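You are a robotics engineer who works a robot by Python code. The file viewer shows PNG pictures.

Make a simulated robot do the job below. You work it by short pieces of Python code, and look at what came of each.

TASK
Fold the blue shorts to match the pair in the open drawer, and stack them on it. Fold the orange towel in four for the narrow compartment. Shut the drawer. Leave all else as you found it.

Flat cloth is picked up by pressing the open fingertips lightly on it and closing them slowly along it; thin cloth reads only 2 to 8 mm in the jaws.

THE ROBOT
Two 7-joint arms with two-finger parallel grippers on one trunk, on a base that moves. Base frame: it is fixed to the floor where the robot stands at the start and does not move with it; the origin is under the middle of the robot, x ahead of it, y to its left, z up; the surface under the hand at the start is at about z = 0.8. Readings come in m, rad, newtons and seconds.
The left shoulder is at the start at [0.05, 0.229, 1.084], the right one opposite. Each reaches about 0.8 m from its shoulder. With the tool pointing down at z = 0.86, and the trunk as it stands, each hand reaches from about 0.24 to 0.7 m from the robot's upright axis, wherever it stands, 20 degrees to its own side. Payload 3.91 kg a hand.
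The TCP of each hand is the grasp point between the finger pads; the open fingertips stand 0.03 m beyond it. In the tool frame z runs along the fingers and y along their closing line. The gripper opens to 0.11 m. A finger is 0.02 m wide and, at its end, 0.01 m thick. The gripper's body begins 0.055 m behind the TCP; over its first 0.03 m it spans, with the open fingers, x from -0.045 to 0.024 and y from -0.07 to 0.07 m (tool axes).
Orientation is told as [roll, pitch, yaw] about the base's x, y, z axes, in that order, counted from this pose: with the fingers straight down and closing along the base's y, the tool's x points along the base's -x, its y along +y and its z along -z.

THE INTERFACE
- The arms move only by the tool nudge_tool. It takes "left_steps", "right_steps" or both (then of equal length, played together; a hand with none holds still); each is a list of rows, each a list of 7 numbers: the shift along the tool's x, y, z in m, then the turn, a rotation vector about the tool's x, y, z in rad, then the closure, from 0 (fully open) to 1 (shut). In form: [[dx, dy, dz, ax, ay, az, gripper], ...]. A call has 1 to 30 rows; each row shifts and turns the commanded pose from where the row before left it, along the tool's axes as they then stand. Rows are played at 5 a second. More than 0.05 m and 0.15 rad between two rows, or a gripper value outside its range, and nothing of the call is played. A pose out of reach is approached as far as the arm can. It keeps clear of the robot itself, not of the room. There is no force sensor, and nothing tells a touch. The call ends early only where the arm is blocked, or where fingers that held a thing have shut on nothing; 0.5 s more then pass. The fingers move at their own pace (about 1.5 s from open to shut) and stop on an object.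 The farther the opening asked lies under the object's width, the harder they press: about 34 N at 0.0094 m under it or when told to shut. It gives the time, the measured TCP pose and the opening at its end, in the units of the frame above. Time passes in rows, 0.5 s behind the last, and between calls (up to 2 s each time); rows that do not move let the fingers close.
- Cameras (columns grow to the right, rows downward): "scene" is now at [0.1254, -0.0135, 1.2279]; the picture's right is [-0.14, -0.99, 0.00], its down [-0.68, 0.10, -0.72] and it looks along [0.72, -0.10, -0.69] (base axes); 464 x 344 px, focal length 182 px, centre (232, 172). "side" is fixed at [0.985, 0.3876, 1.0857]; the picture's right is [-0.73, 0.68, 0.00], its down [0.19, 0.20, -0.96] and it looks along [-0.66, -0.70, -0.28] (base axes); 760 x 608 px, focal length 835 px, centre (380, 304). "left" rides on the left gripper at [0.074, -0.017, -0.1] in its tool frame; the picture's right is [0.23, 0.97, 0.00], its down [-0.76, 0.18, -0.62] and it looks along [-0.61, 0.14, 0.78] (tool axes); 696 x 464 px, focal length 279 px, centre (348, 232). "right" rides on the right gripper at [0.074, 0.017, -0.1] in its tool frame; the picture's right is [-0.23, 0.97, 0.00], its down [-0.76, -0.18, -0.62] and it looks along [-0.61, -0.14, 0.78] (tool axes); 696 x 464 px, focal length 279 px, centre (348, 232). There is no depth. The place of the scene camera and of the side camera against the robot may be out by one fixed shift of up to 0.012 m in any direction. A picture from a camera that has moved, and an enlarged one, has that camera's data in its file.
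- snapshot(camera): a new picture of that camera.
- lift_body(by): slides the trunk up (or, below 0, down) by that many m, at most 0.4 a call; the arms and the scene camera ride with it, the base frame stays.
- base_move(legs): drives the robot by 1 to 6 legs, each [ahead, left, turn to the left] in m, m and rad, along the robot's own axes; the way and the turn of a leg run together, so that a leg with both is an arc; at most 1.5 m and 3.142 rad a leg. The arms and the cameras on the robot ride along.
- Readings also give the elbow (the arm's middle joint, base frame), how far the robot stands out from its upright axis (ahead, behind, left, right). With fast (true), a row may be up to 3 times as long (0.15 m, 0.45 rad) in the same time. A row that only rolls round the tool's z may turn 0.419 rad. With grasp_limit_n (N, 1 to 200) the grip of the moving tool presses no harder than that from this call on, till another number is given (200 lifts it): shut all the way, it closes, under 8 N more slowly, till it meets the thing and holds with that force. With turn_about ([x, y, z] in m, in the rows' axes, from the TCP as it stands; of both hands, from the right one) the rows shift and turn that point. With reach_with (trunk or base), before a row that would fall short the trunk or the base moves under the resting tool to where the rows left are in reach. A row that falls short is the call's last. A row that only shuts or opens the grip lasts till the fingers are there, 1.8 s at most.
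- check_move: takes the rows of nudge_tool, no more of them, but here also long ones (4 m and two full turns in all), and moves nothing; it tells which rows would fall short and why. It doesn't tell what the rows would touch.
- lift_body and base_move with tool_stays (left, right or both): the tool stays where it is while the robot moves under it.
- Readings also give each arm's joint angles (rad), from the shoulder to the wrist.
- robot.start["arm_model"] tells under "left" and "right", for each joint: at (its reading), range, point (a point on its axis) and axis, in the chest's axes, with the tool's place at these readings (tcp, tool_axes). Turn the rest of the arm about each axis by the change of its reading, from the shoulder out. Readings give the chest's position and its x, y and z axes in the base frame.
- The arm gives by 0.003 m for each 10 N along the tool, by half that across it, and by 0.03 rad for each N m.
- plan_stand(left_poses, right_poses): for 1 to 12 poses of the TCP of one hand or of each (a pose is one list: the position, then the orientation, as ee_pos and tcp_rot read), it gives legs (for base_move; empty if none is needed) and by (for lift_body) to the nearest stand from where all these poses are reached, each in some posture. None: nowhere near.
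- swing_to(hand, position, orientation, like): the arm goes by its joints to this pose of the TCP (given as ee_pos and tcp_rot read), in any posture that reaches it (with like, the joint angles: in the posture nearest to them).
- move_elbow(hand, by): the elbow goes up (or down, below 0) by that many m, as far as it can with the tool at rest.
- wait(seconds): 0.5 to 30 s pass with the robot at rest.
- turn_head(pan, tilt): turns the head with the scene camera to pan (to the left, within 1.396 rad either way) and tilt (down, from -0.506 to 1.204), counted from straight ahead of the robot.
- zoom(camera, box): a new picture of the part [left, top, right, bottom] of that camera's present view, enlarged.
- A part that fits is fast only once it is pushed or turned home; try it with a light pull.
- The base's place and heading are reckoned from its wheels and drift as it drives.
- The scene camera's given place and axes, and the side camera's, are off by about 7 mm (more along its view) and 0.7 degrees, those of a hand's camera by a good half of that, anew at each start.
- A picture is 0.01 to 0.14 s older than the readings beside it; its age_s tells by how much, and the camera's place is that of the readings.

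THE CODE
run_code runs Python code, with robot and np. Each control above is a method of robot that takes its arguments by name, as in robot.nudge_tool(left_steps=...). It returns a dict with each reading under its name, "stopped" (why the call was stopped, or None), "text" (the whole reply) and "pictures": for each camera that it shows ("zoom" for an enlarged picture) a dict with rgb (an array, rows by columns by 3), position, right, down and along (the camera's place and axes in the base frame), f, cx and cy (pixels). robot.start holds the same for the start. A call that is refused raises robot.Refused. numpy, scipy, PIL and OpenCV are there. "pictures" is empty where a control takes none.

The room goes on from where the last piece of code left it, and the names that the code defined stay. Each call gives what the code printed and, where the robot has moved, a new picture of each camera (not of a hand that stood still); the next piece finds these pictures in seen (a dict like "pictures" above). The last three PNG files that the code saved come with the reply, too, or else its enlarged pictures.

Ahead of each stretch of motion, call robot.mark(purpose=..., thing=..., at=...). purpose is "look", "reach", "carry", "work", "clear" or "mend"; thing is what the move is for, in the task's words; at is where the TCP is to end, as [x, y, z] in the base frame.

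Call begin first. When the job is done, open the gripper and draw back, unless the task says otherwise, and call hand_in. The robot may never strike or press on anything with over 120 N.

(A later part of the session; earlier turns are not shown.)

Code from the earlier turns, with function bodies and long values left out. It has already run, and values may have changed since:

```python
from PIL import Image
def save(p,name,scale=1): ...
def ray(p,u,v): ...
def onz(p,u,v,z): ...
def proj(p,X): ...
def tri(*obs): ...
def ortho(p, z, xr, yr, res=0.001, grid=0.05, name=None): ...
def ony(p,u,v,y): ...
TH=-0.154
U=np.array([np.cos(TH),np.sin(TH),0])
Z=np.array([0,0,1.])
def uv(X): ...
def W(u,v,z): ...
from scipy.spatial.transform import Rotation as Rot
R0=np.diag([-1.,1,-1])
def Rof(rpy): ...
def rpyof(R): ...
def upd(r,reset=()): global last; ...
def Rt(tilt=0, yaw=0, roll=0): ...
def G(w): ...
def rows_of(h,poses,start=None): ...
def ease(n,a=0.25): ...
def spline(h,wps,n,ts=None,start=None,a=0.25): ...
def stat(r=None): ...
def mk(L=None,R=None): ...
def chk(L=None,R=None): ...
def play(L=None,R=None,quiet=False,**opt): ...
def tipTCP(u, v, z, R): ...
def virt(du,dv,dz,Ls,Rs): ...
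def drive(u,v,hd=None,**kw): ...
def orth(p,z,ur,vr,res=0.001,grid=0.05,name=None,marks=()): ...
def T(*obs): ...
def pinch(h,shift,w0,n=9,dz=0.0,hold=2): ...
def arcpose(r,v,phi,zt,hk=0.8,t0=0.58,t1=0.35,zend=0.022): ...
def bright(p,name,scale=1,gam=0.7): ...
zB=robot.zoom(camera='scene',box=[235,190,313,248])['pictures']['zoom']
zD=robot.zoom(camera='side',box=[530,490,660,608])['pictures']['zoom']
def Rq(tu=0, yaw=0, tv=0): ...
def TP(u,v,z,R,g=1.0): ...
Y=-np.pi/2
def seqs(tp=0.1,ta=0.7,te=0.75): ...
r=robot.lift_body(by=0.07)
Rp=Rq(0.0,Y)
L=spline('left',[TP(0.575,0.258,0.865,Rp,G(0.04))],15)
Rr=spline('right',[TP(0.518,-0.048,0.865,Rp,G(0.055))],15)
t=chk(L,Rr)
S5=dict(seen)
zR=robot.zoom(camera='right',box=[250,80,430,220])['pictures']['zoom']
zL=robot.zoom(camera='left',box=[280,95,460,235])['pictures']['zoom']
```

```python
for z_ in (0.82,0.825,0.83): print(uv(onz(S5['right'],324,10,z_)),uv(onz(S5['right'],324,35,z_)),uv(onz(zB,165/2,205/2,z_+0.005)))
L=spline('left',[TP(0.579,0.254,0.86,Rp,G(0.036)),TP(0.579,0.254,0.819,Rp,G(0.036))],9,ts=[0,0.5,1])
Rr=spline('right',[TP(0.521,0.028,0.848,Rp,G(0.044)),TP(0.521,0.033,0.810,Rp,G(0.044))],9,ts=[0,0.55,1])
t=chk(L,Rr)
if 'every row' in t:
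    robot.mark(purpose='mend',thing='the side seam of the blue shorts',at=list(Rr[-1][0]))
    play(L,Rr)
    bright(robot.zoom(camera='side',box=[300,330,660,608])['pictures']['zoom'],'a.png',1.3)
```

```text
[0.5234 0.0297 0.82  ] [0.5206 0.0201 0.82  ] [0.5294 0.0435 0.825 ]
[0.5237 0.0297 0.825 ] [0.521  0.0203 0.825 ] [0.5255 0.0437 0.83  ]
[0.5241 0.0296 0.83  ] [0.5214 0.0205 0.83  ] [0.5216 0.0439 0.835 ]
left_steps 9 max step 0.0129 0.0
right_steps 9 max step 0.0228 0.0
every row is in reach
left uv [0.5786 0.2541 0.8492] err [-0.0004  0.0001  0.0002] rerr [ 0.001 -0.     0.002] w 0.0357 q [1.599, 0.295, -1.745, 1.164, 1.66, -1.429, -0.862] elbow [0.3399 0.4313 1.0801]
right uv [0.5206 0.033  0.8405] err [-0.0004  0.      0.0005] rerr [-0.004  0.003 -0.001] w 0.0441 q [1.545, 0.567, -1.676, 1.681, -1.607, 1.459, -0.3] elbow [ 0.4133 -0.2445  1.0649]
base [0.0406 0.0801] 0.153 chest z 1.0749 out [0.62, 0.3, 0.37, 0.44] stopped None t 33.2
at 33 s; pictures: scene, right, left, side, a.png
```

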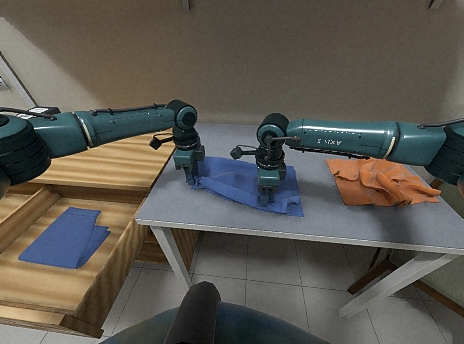

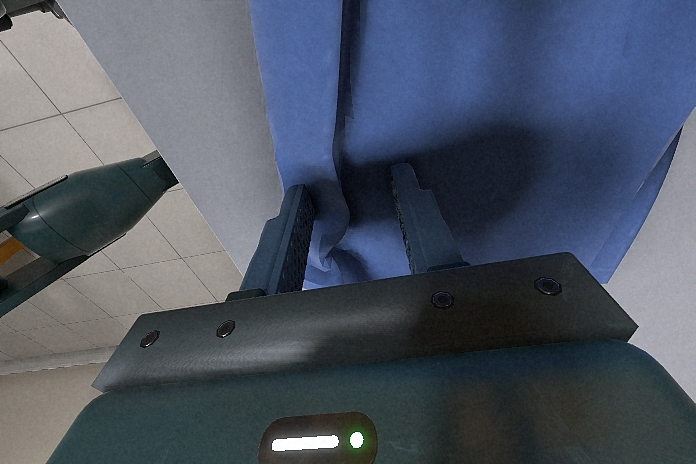

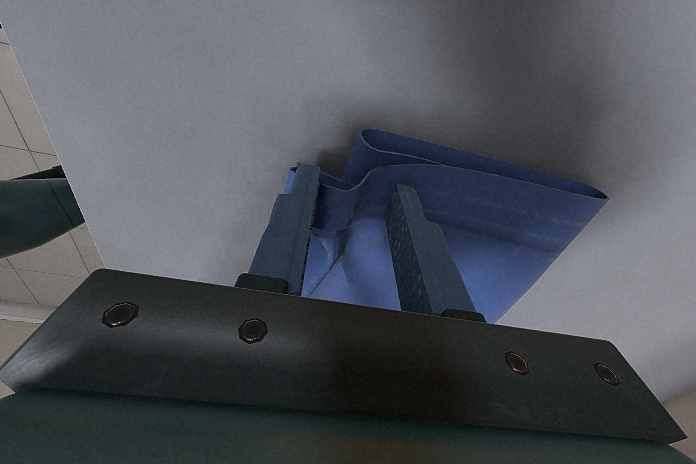

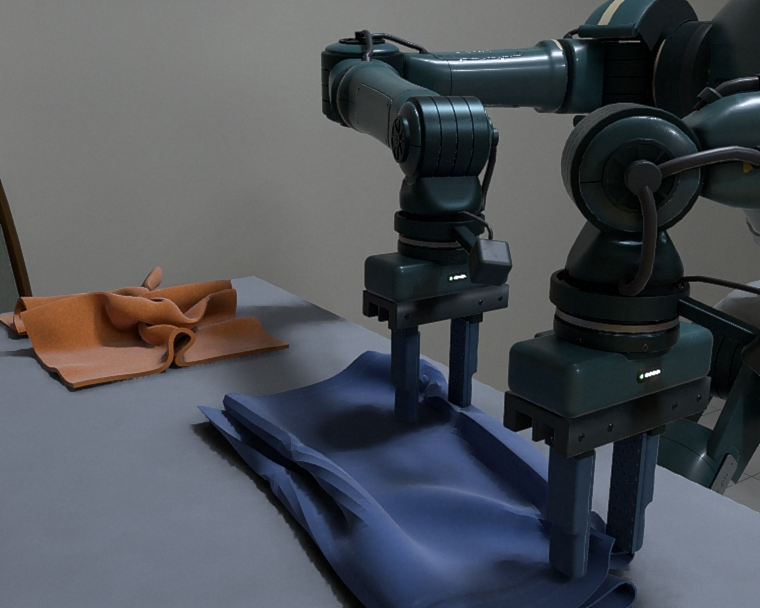

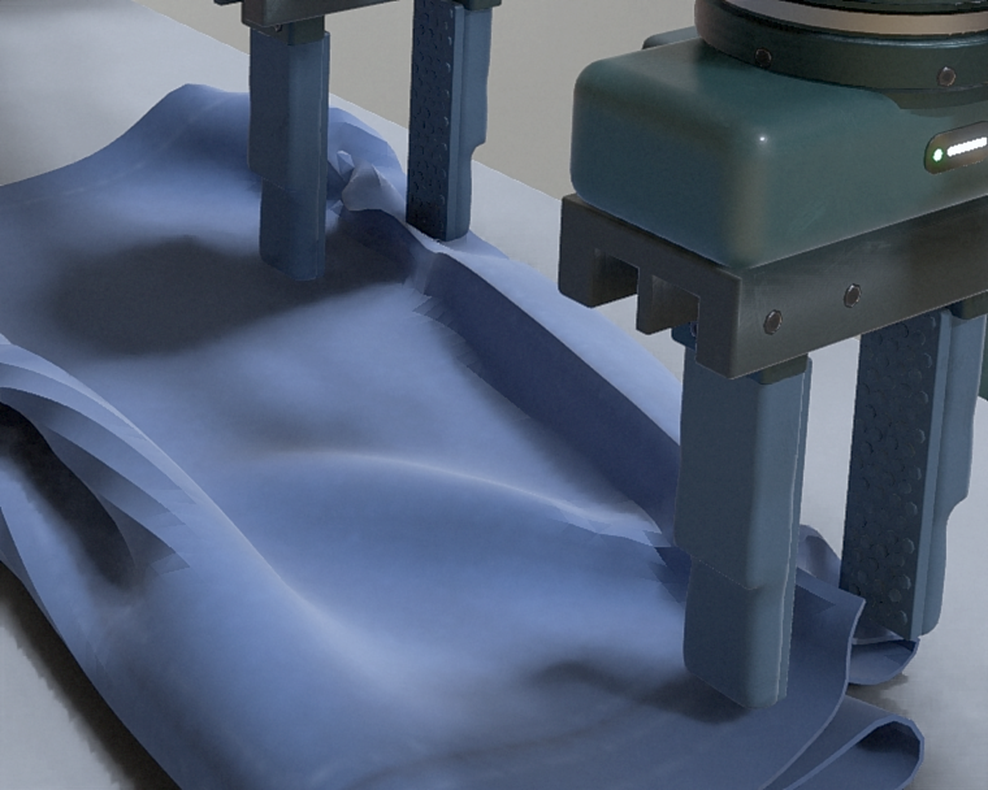

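```python
play(pinch('left',-0.001*U,0.036,n=7),pinch('right',-0.010*U-0.002*Z,0.044,n=7));
bright(robot.zoom(camera='side',box=[300,330,660,608])['pictures']['zoom'],'a.png',1.3)
```

```text
left uv [0.5785 0.2538 0.8493] err [ 0.0005 -0.0002  0.0003] rerr [ 0.001 -0.     0.002] w 0.003 q [1.599, 0.295, -1.745, 1.166, 1.66, -1.429, -0.862] elbow [0.3399 0.4313 1.0801]
right uv [0.5111 0.0335 0.8387] err [0.0001 0.0005 0.0007] rerr [-0.004  0.001 -0.001] w 0.0027 q [1.541, 0.578, -1.677, 1.719, -1.614, 1.457, -0.271] elbow [ 0.4129 -0.2475  1.0652]
base [0.0406 0.0801] 0.153 chest z 1.0749 out [0.62, 0.3, 0.37, 0.44] stopped None t 35.1
at 35 s; pictures: scene, right, left, side, a.png
```

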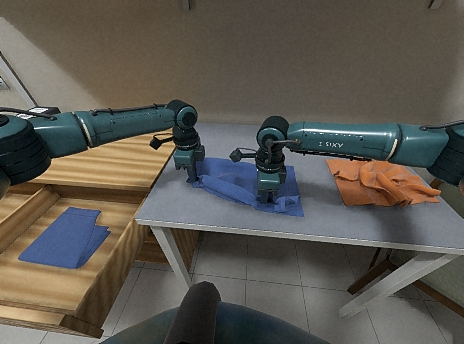

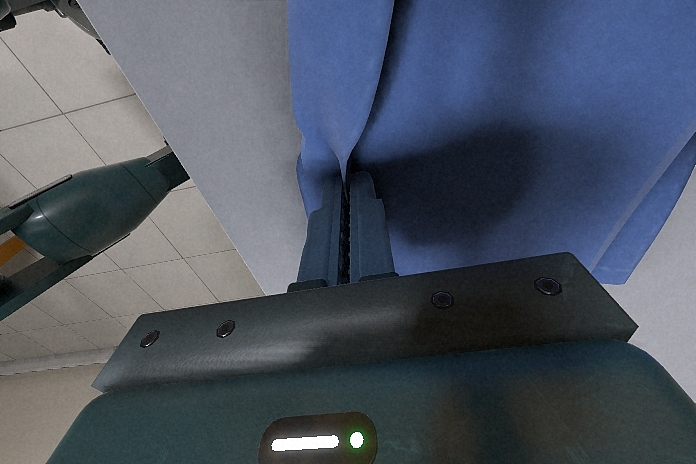

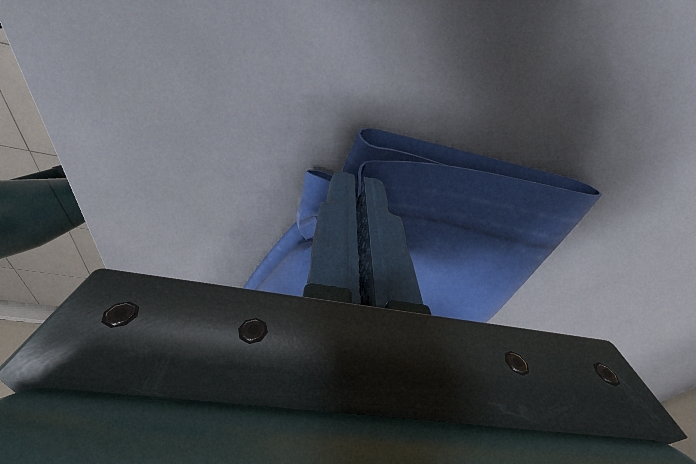

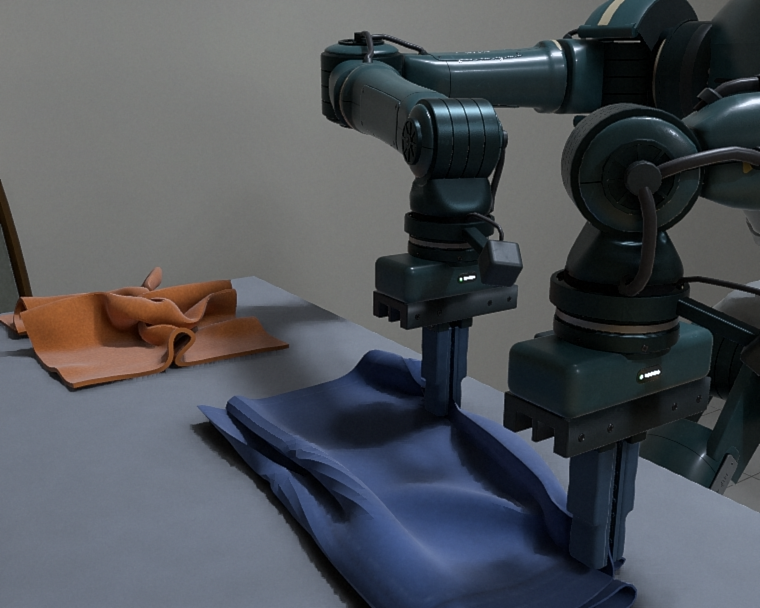

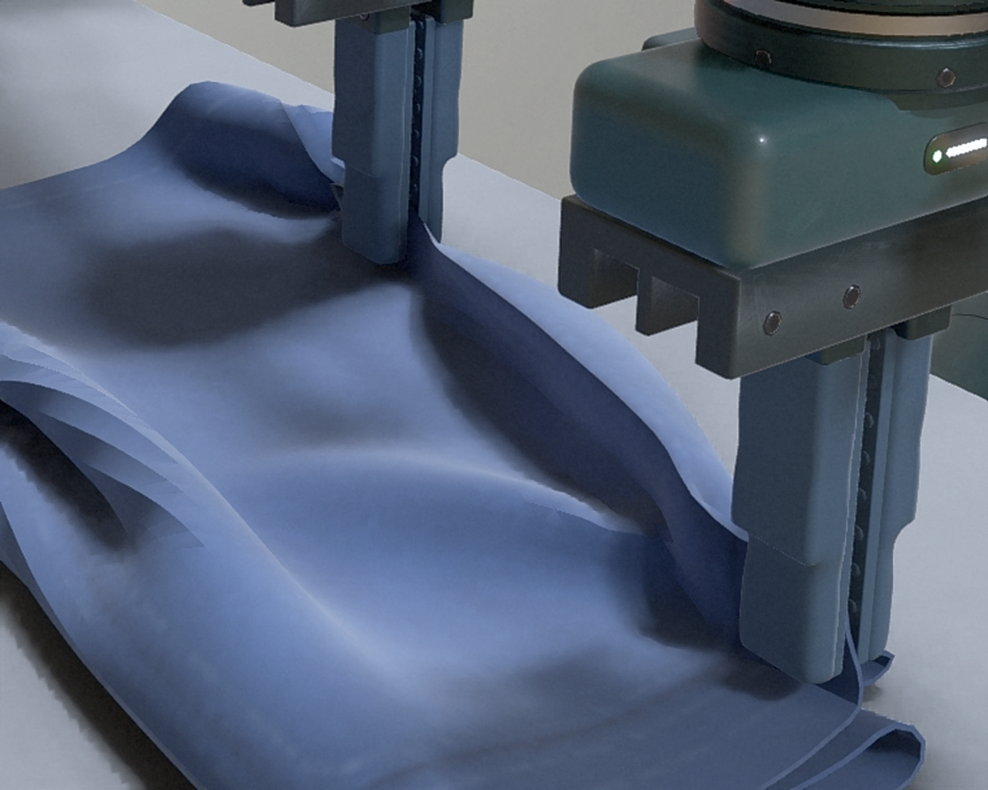

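```python
L=spline('left',[TP(0.61,0.26,0.875,Rq(0.15,Y)),TP(0.665,0.266,0.917,Rq(0.35,Y)),TP(0.72,0.269,0.933,Rq(0.55,Y))],13,ts=[0,0.35,0.7,1])
Rr=spline('right',[TP(0.555,0.034,0.90,Rq(0.15,Y)),TP(0.635,0.035,0.978,Rq(0.35,Y)),TP(0.72,0.035,1.006,Rq(0.55,Y))],13,ts=[0,0.35,0.7,1])
t=chk(L,Rr)
if 'every row' in t:
    robot.mark(purpose='mend',thing='raise the upper leg of the blue shorts by its seam',at=list(Rr[-1][0]))
    play(L,Rr)
    bright(robot.zoom(camera='scene',box=[160,90,340,225])['pictures']['zoom'],'a.png',2)
```

```text
left_steps 13 max step 0.0181 0.06
right_steps 13 max step 0.0304 0.06
every row is in reach
left uv [0.7043 0.2691 0.9587] err [-0.0001  0.0001  0.0001] rerr [0.004 0.    0.002] w 0.003 q [1.721, 0.243, -1.712, 0.981, 1.424, -1.115, -0.918] elbow [0.3422 0.4155 1.1189]
right uv [0.7043 0.036  1.0313] err [-0.      0.001  -0.0003] rerr [-0.002 -0.002  0.001] w 0.0027 q [1.81, 0.4, -1.587, 1.196, -1.845, 1.403, -0.606] elbow [ 0.419  -0.1949  1.145 ]
base [0.0406 0.0801] 0.153 chest z 1.0756 out [0.72, 0.3, 0.35, 0.4] stopped None t 38.2
at 38 s; pictures: scene, right, left, side, a.png
```

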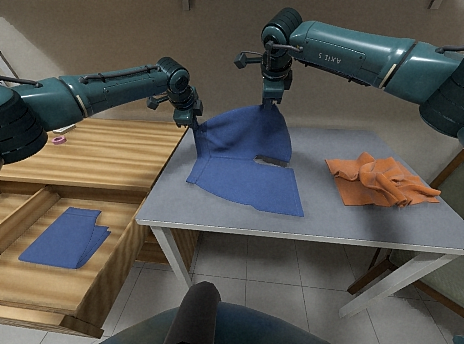

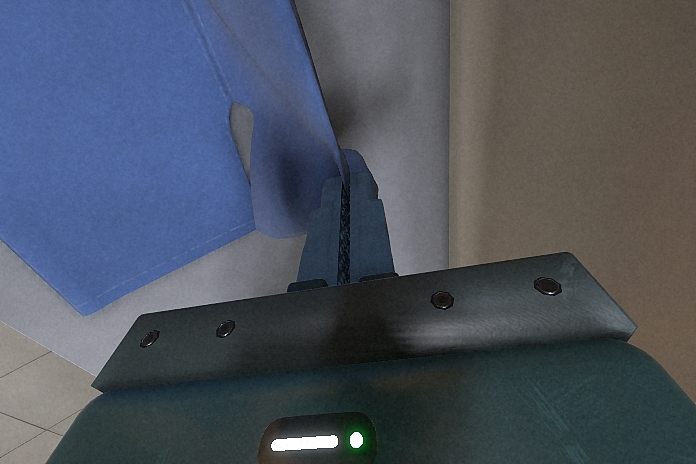

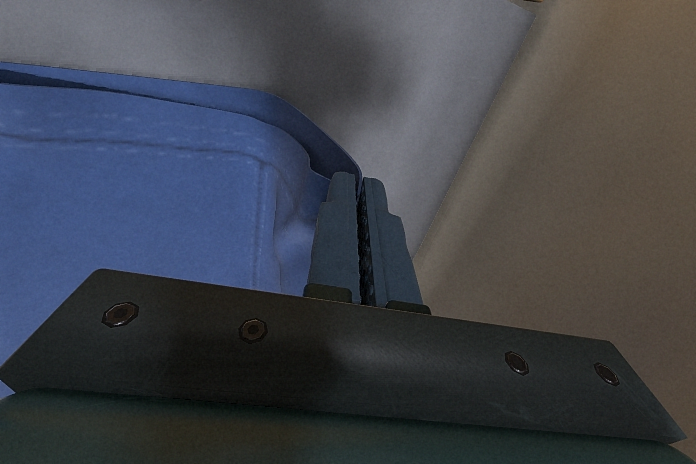

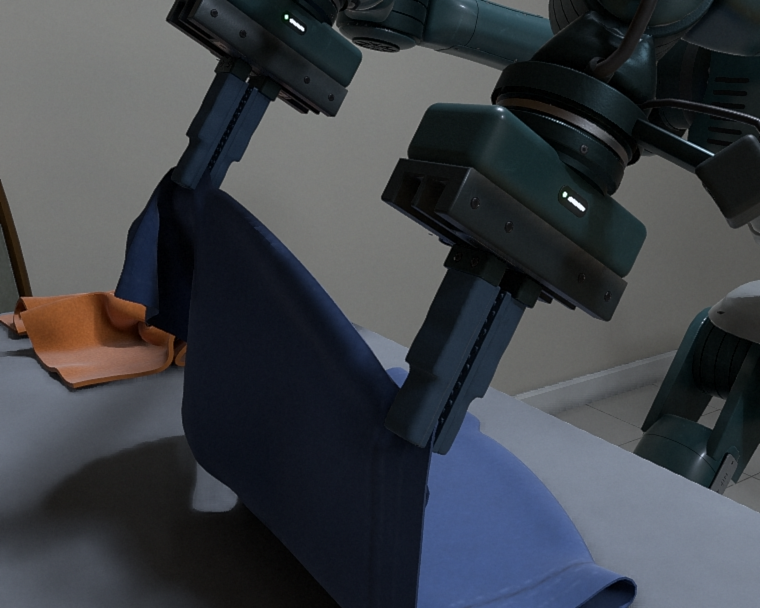

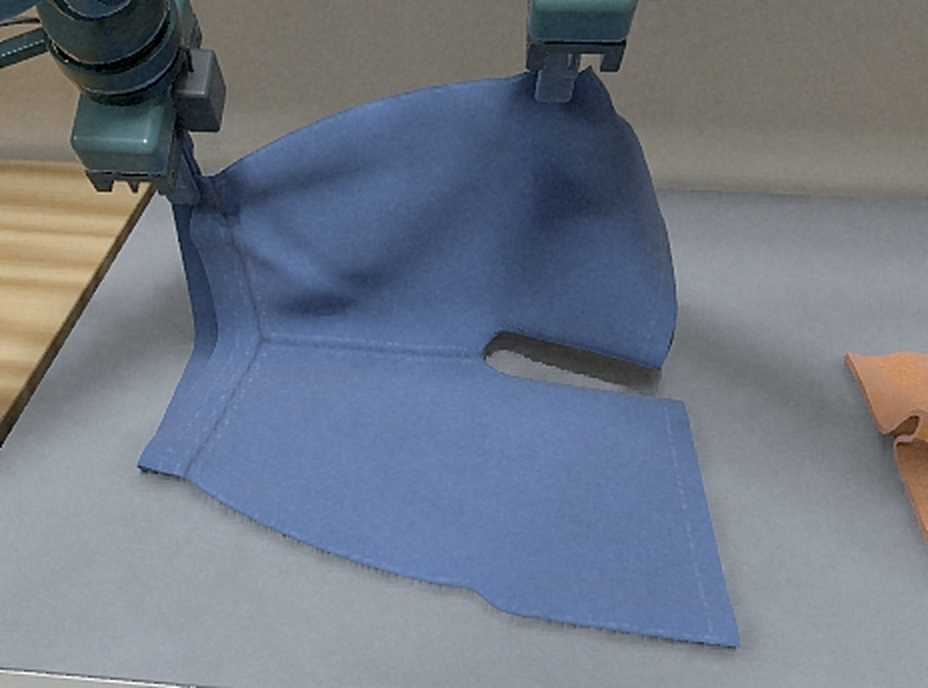

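```python
def arc2(u0,z0,u1,z1,v,s,t0,t1,hk=1.0):
    ph=s*np.pi/2
    k=1-(1-hk)*np.sin(2*ph)
    return TP(u0+(u1-u0)*np.sin(ph)*k,v,z1+(z0-z1)*np.cos(ph)*k,Rq(t0+(t1-t0)*min(1,s*1.5),Y))
ss=ease(15,0.3)
L=[arc2(0.72,0.933,0.591,0.820,0.269,s,0.55,0.78,0.92) for s in ss]
Rr=[arc2(0.72,1.006,0.497,0.812,0.035,s,0.55,0.78,0.92) for s in ss]
t=chk(L,Rr)
if 'every row' in t:
    robot.mark(purpose='work',thing='fold the blue shorts leg on leg',at=list(Rr[-1][0]))
    play(L,Rr)
    bright(robot.zoom(camera='scene',box=[170,130,330,235])['pictures']['zoom'],'a.png',2)
```

```text
left_steps 15 max step 0.0168 0.029
right_steps 15 max step 0.0284 0.029
every row is in reach
left uv [0.5705 0.269  0.8413] err [ 0.0006 -0.     -0.    ] rerr [ 0.     0.    -0.001] w 0.003 q [1.595, 0.599, -1.923, 1.845, 0.663, -1.011, -0.091] elbow [0.2909 0.5127 1.0751]
right uv [0.4755 0.0355 0.8343] err [-0.0004  0.0005  0.001 ] rerr [0.002 0.003 0.002] w 0.0027 q [1.531, 0.559, -1.941, 2.248, -2.58, 1.583, 0.419] elbow [ 0.4132 -0.2435  1.0579]
base [0.0406 0.0801] 0.153 chest z 1.0754 out [0.58, 0.3, 0.46, 0.44] stopped None t 44.4
at 45 s; pictures: scene, right, left, side, a.png
```

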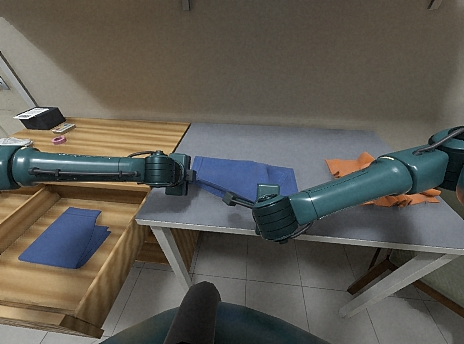

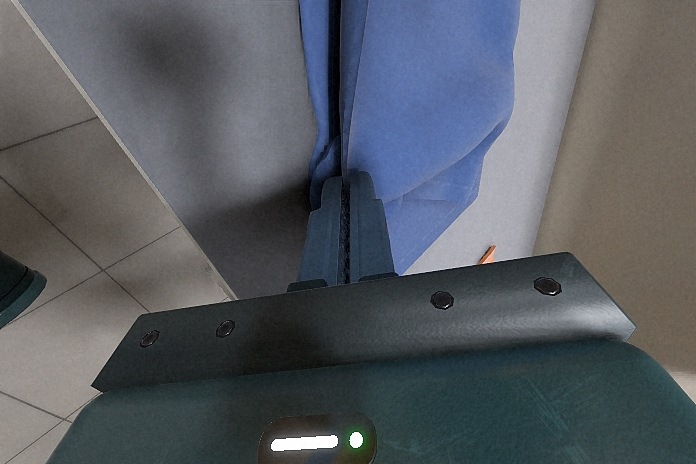

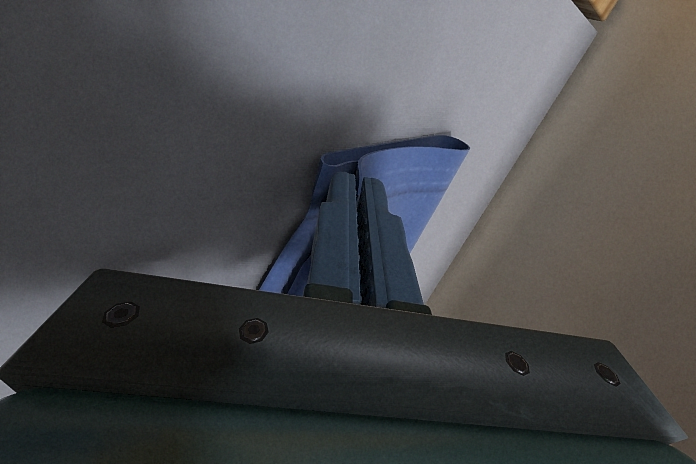

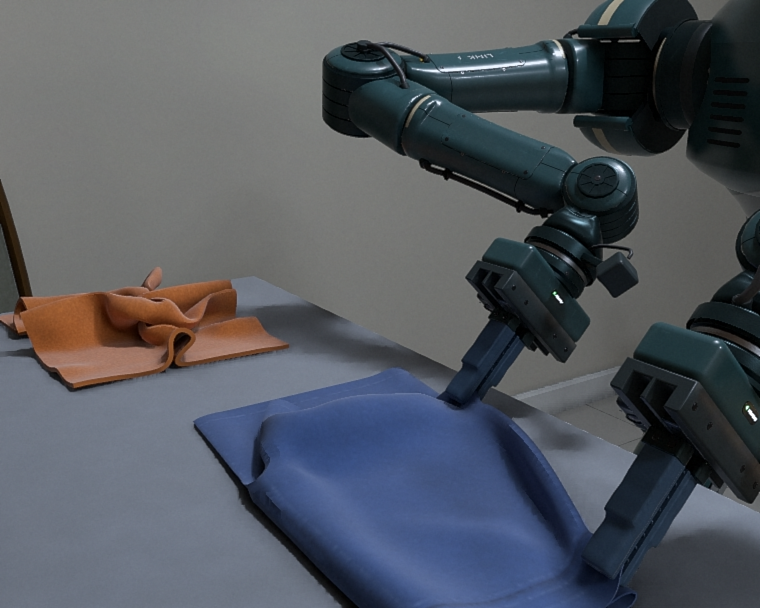

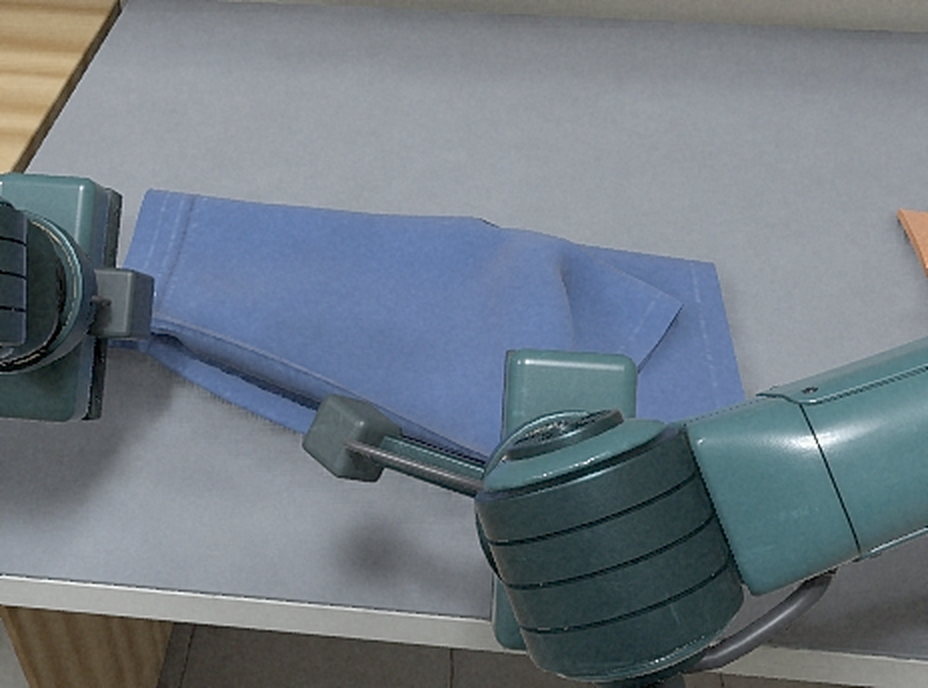

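```python
S6=dict(seen)
bright(robot.zoom(camera='side',box=[180,340,520,560])['pictures']['zoom'],'a.png',1.5,0.6)
bright(robot.zoom(camera='right',box=[260,60,560,300])['pictures']['zoom'],'b.png',1.4)
z6=robot.zoom(camera='scene',box=[235,150,313,208])['pictures']['zoom'];bright(z6,'c.png',2)
```

```text
at 48 s; pictures: a.png, b.png, c.png
```

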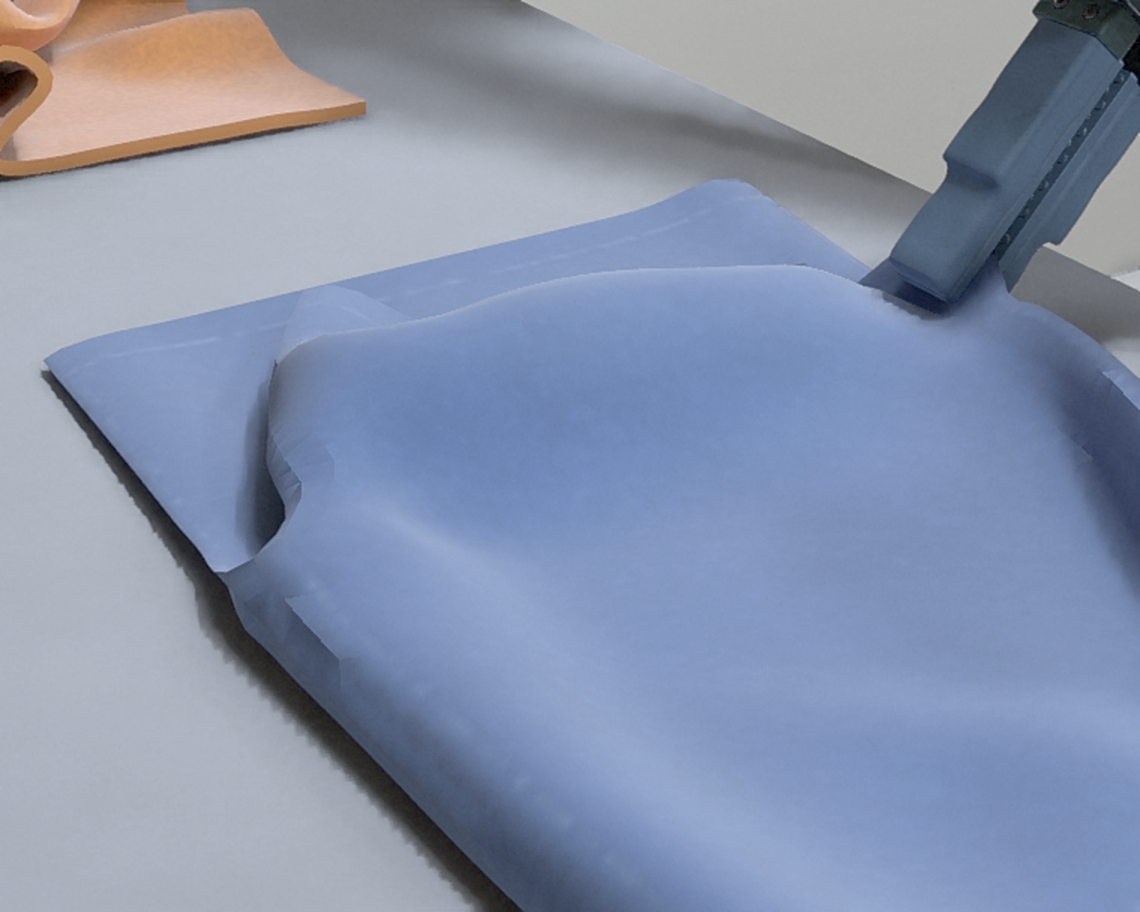

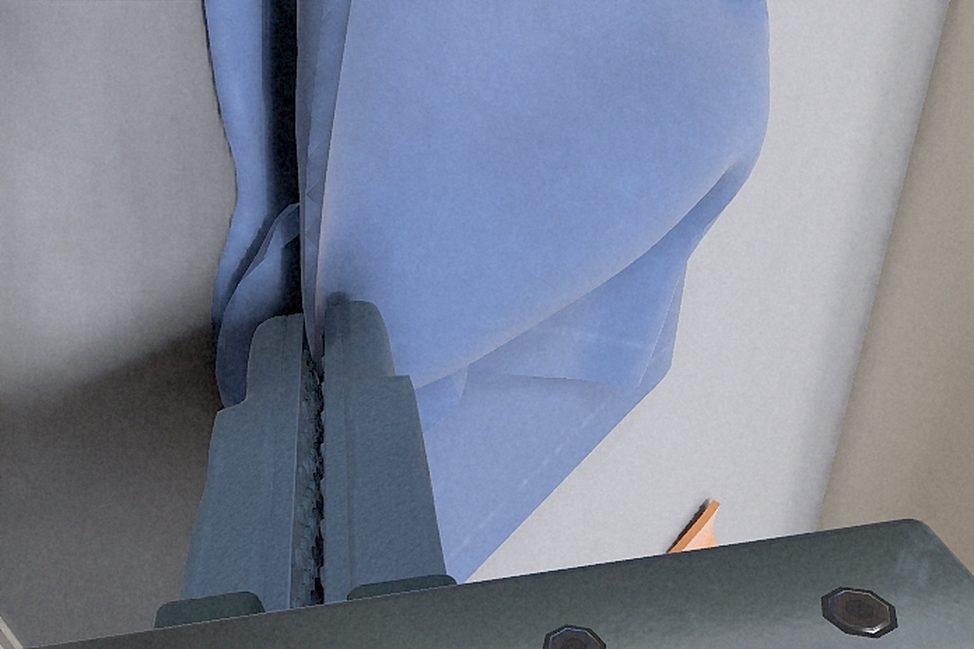

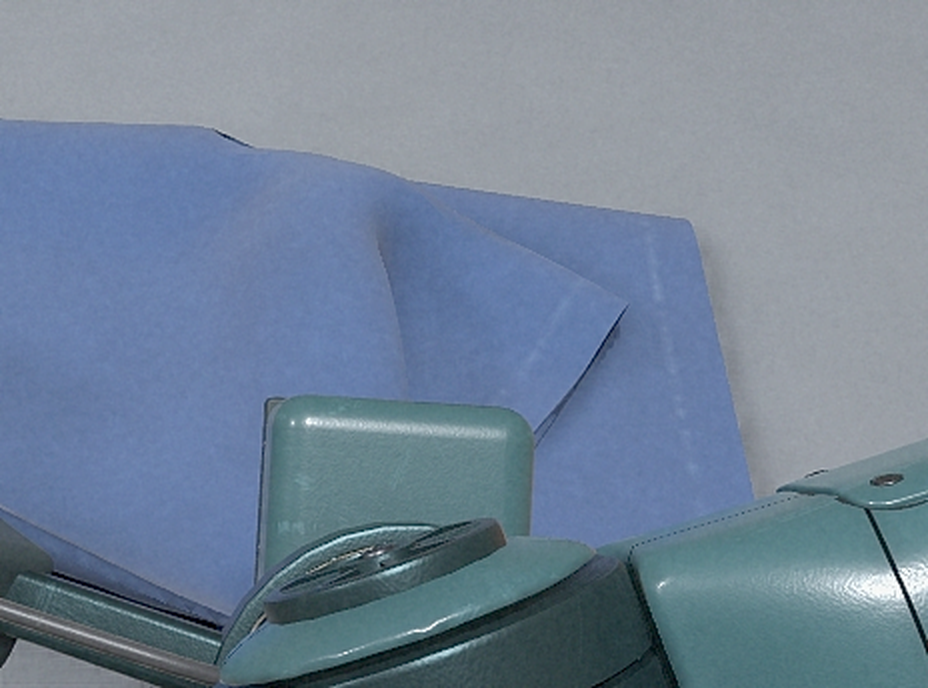

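```python
Rr=spline('right',[TP(0.515,0.05,0.855,Rq(0.6,Y,0.1)),TP(0.565,0.105,0.875,Rq(0.35,Y,0.3))],9,ts=[0,0.45,1])
t=chk(None,Rr)
if 'every row' in t:
    robot.mark(purpose='mend',thing='the tucked hem corner of the blue shorts',at=list(Rr[-1][0]))
    play(None,Rr)
    z7=robot.zoom(camera='scene',box=[215,140,325,222])['pictures']['zoom'];bright(z7,'a.png',2)
```

```text
right_steps 9 max step 0.0208 0.08
every row is in reach
left uv [0.5705 0.2688 0.8413] err [ 0.0006 -0.0002 -0.    ] rerr [ 0.002 -0.    -0.   ] w 0.003 q [1.595, 0.599, -1.922, 1.845, 0.663, -1.011, -0.091] elbow [0.2909 0.5127 1.0751]
right uv [0.5554 0.0967 0.9028] err [0.0003 0.0006 0.0009] rerr [ 0.005 -0.002  0.003] w 0.0027 q [1.604, 0.585, -1.621, 1.794, -1.836, 1.166, -0.199] elbow [ 0.412  -0.25    1.0841]
base [0.0406 0.0801] 0.153 chest z 1.0754 out [0.58, 0.3, 0.46, 0.44] stopped None t 50.4
at 51 s; pictures: scene, right, side, a.png
```

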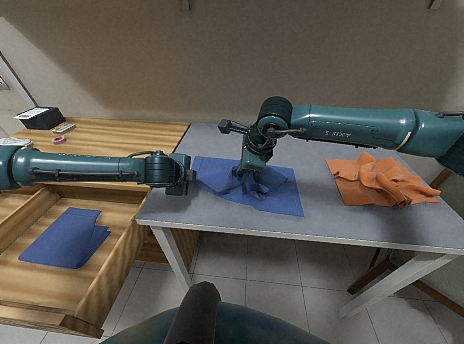

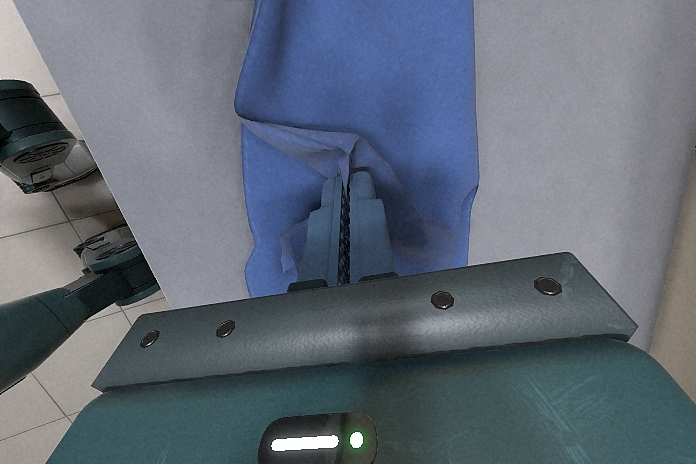

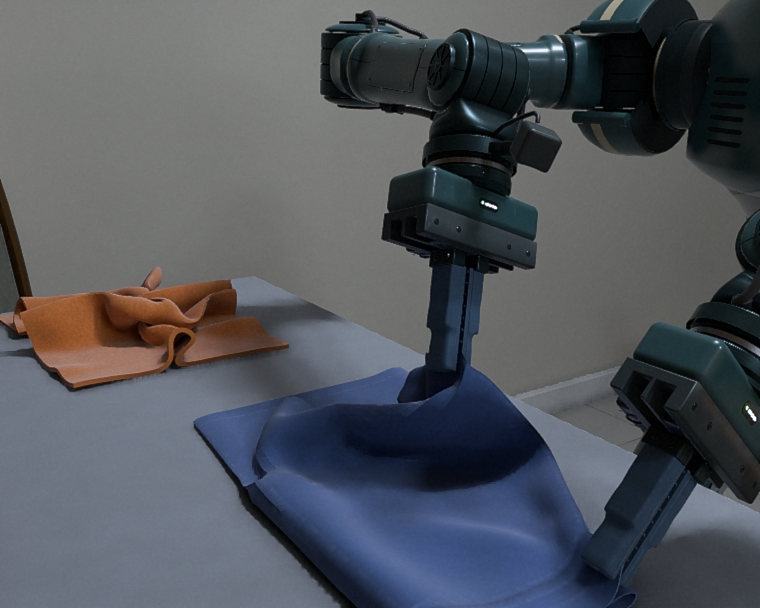

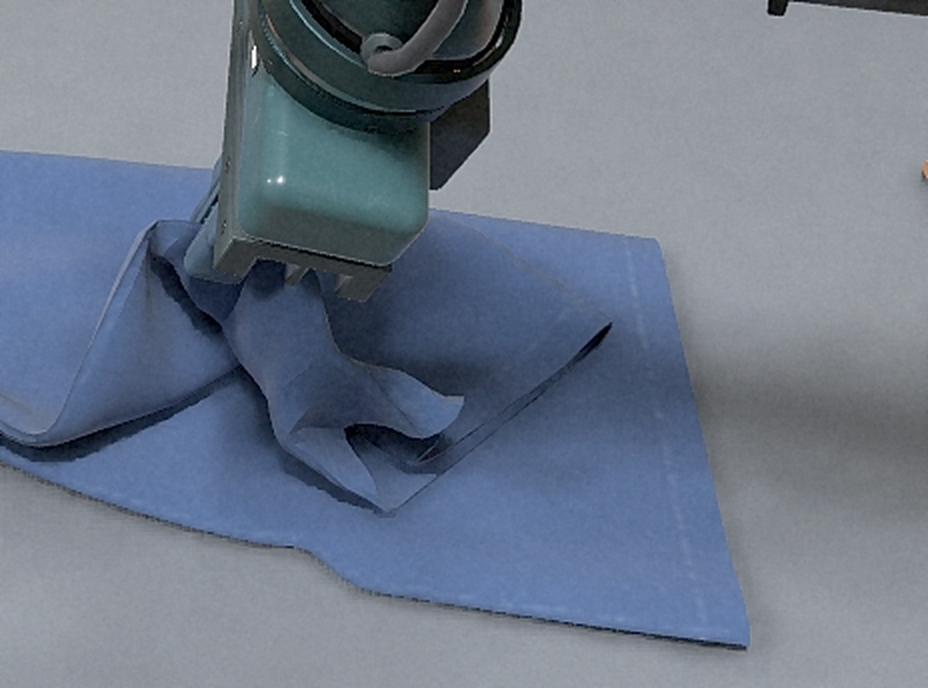

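```python
Ra=Rq(0.35,Y,0.3)
Rr=[TP(0.568,0.109,0.868,Ra),TP(0.572,0.113,0.860,Ra),TP(0.572,0.113,0.860,Ra,G(0.014)),TP(0.572,0.113,0.862,Ra,G(0.026)),TP(0.57,0.111,0.868,Ra,G(0.03))]
Rr+=spline('right',[TP(0.56,0.098,0.895,Rq(0.3,Y,0.25),G(0.034)),TP(0.535,0.035,0.89,Rq(0.1,Y,0.1),G(0.04))],8,start=Rr[-1],ts=[0,0.35,1])
t=chk(None,Rr)
if 'every row' in t:
    play(None,Rr)
    z7=robot.zoom(camera='scene',box=[215,140,325,222])['pictures']['zoom'];bright(z7,'a.png',2)
    zs7=robot.zoom(camera='side',box=[280,310,580,510])['pictures']['zoom'];bright(zs7,'b.png',1.3,0.6)
```

```text
right_steps 13 max step 0.0166 0.064
every row is in reach
left uv [0.5706 0.269  0.8412] err [ 0.0007  0.     -0.0001] rerr [ 0.002 -0.    -0.   ] w 0.003 q [1.588, 0.597, -1.925, 1.841, 0.656, -1.009, -0.087] elbow [0.2909 0.5118 1.077 ]
right uv [0.5324 0.0326 0.9202] err [0.0004 0.0005 0.0005] rerr [-0.004  0.     0.001] w 0.0388 q [1.677, 0.641, -1.614, 1.752, -1.55, 1.452, -0.311] elbow [ 0.4035 -0.2664  1.1049]
base [0.0406 0.0801] 0.153 chest z 1.0785 out [0.58, 0.3, 0.46, 0.46] stopped None t 56.6
at 57 s; pictures: scene, right, side, a.png, b.png
```

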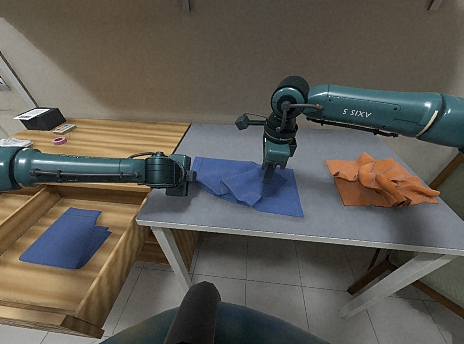

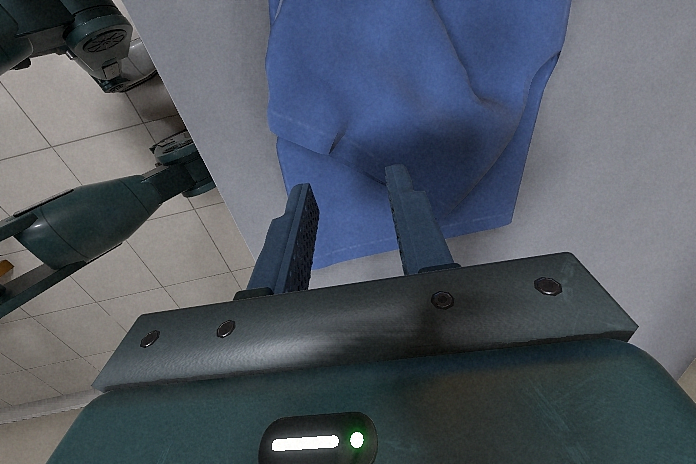

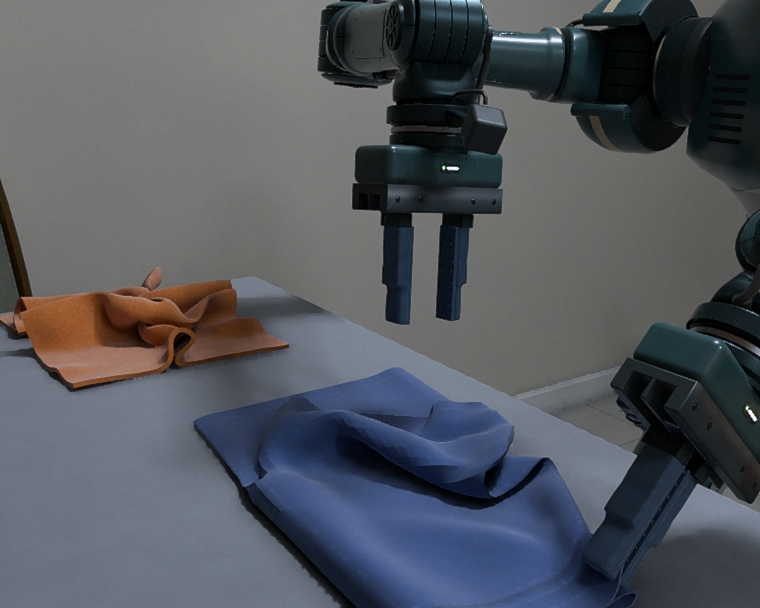

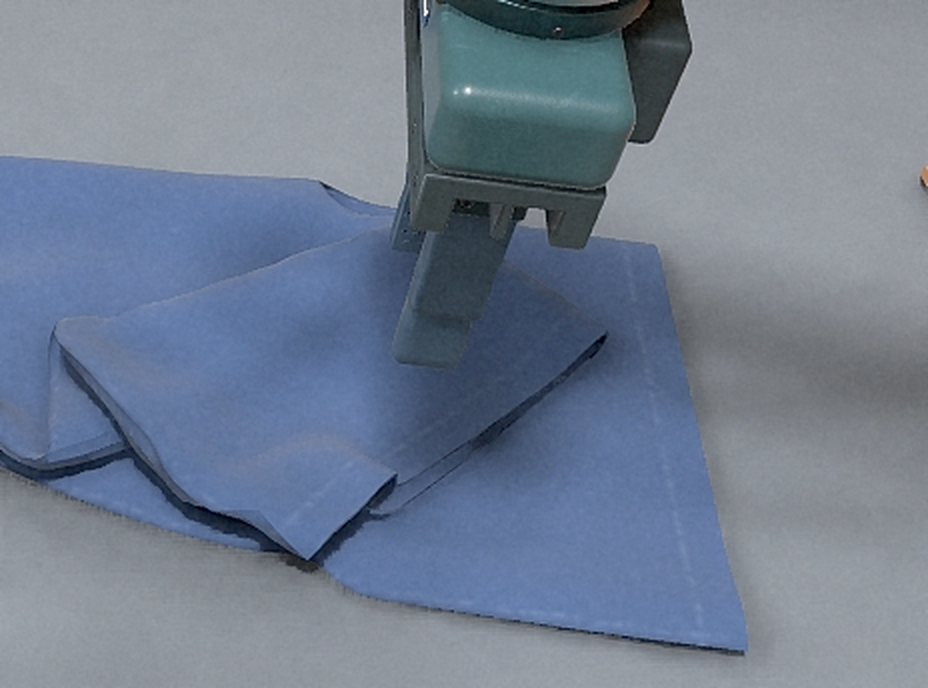

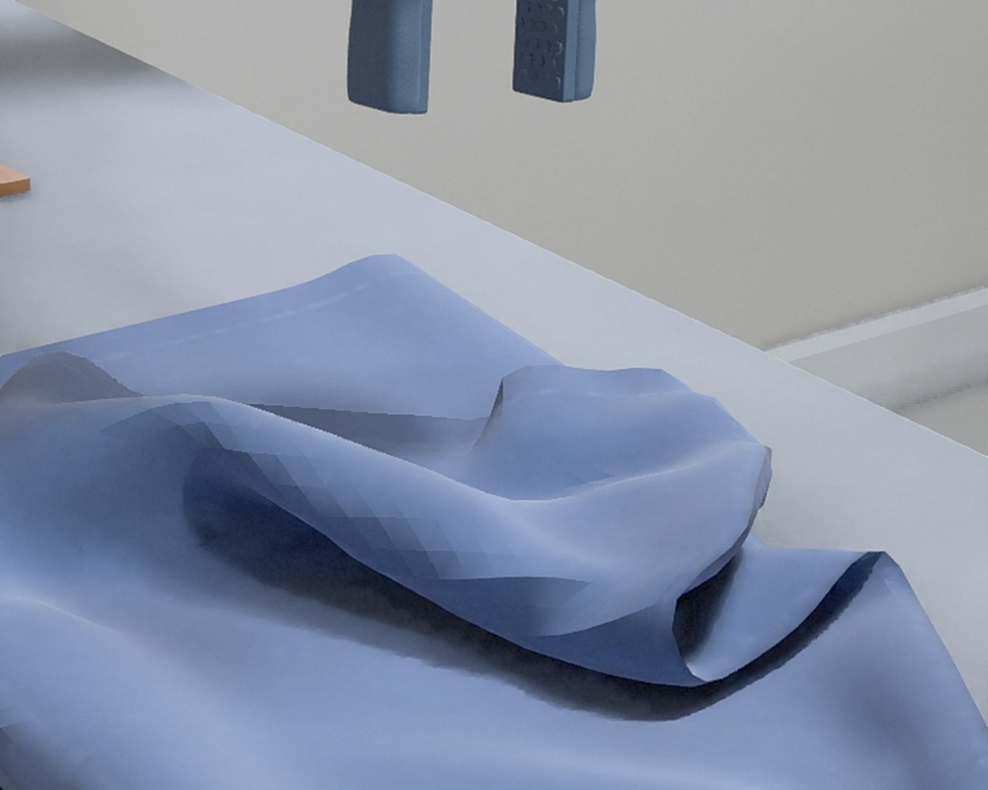

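```python
S7=dict(seen)
zr7=robot.zoom(camera='right',box=[240,70,420,200])['pictures']['zoom'];bright(zr7,'a.png',1.3)
print('corner',T((z7,154,279),(S7['right'],272,128)),T((z7,154,279),(zs7,665/1.3,370/1.3)))
print('hump',T((z7,395/2,475/2),(S7['right'],331,155)),T((z7,395/2,475/2),(zs7,505/1.3,375/1.3)))
print('seam kink',T((z7,185/2,500/2),(zs7,770/1.3,448/1.3)))
print('inner corner',uv(onz(z7,606/2,335/2,0.818)))
im=orth(z7,0.82,(0.42,0.74),(-0.12,0.22),0.0005);Image.fromarray((255*(im/255)**0.7).astype(np.uint8)).save('b.png')
```

```text
corner (array([0.4906, 0.069 , 0.8134]), array([0.0039, 0.0039])) (array([0.4911, 0.0679, 0.8198]), array([0.0071, 0.0071]))
hump (array([0.5269, 0.0403, 0.8181]), array([0.0032, 0.0032])) (array([0.5259, 0.042 , 0.8203]), array([0.0022, 0.0022]))
seam kink (array([0.5049, 0.114 , 0.8227]), array([0.0023, 0.0023]))
inner corner [ 0.6054 -0.0391  0.818 ]
at 60 s; pictures: a.png, b.png
```

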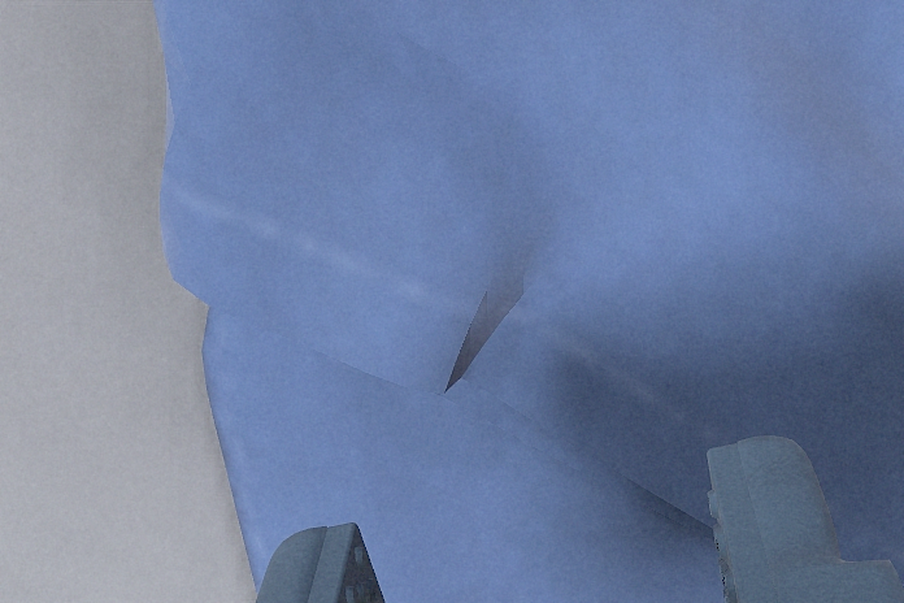

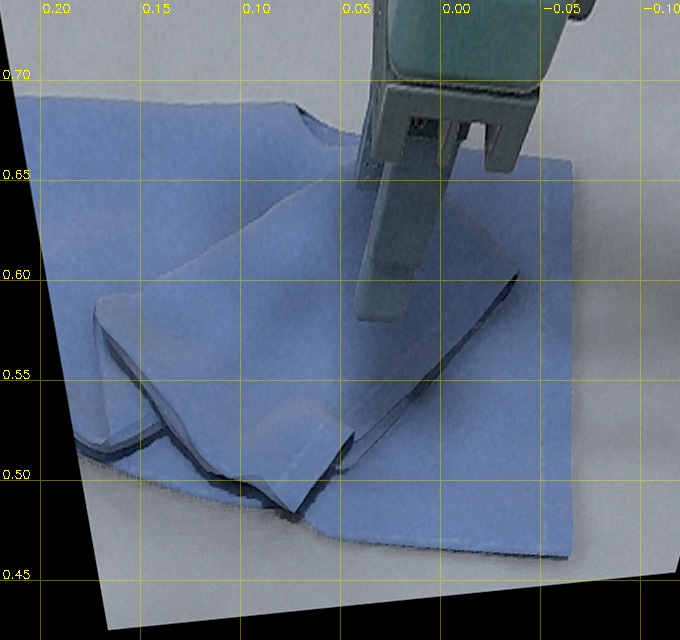

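```python
for z_ in (0.806,0.811): print('corner told',uv(onz(S7['right'],272,128,z_)),'hump',uv(onz(S7['right'],331,155,z_+0.005)))
def Ry_(yaw,lean=0,tilt=0):
    # yaw about z; lean: fingers toward the tool's +y (closing line); tilt: fingers away from the camera
    return Rot.from_euler('z',TH+yaw).as_matrix()@Rot.from_euler('x',lean).as_matrix()@Rot.from_euler('y',-tilt).as_matrix()@R0
yw=np.radians(-39);n=np.array([np.cos(yw+np.pi/2),np.sin(yw+np.pi/2)]);e=np.array([np.cos(yw),np.sin(yw)])
c0=np.array([0.488,0.066])+0.014*e+0.011*n
Rc=Ry_(yw,0.18)
Rr=spline('right',[TP(c0[0],c0[1],0.832,Rc,G(0.034))],9)
t=chk(None,Rr)
if 'every row' in t:
    robot.mark(purpose='mend',thing='the hem corner of the blue shorts',at=list(Rr[-1][0]))
    play(None,Rr)
    zr8=robot.zoom(camera='right',box=[240,60,460,220])['pictures']['zoom'];bright(zr8,'a.png',1.3,0.6)
```

```text
corner told [0.4893 0.0639 0.806 ] hump [0.527 0.035 0.811]
corner told [0.4904 0.0647 0.811 ] hump [0.5272 0.0364 0.816 ]
right_steps 9 max step 0.0097 0.119
every row is in reach
left uv [0.5705 0.2689 0.8413] err [ 0.0006 -0.0001 -0.    ] rerr [ 0.002 -0.    -0.   ] w 0.003 q [1.588, 0.597, -1.925, 1.841, 0.656, -1.009, -0.087] elbow [0.2909 0.5118 1.077 ]
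right uv [0.5025 0.0624 0.8615] err [ 0.0001  0.0008 -0.    ] rerr [0.    0.003 0.004] w 0.0357 q [1.583, 0.6, -1.682, 1.843, -1.676, 1.311, -1.052] elbow [ 0.4097 -0.2542  1.0798]
base [0.0406 0.0801] 0.153 chest z 1.0785 out [0.58, 0.3, 0.46, 0.45] stopped None t 63.9
at 64 s; pictures: scene, right, side, a.png
```

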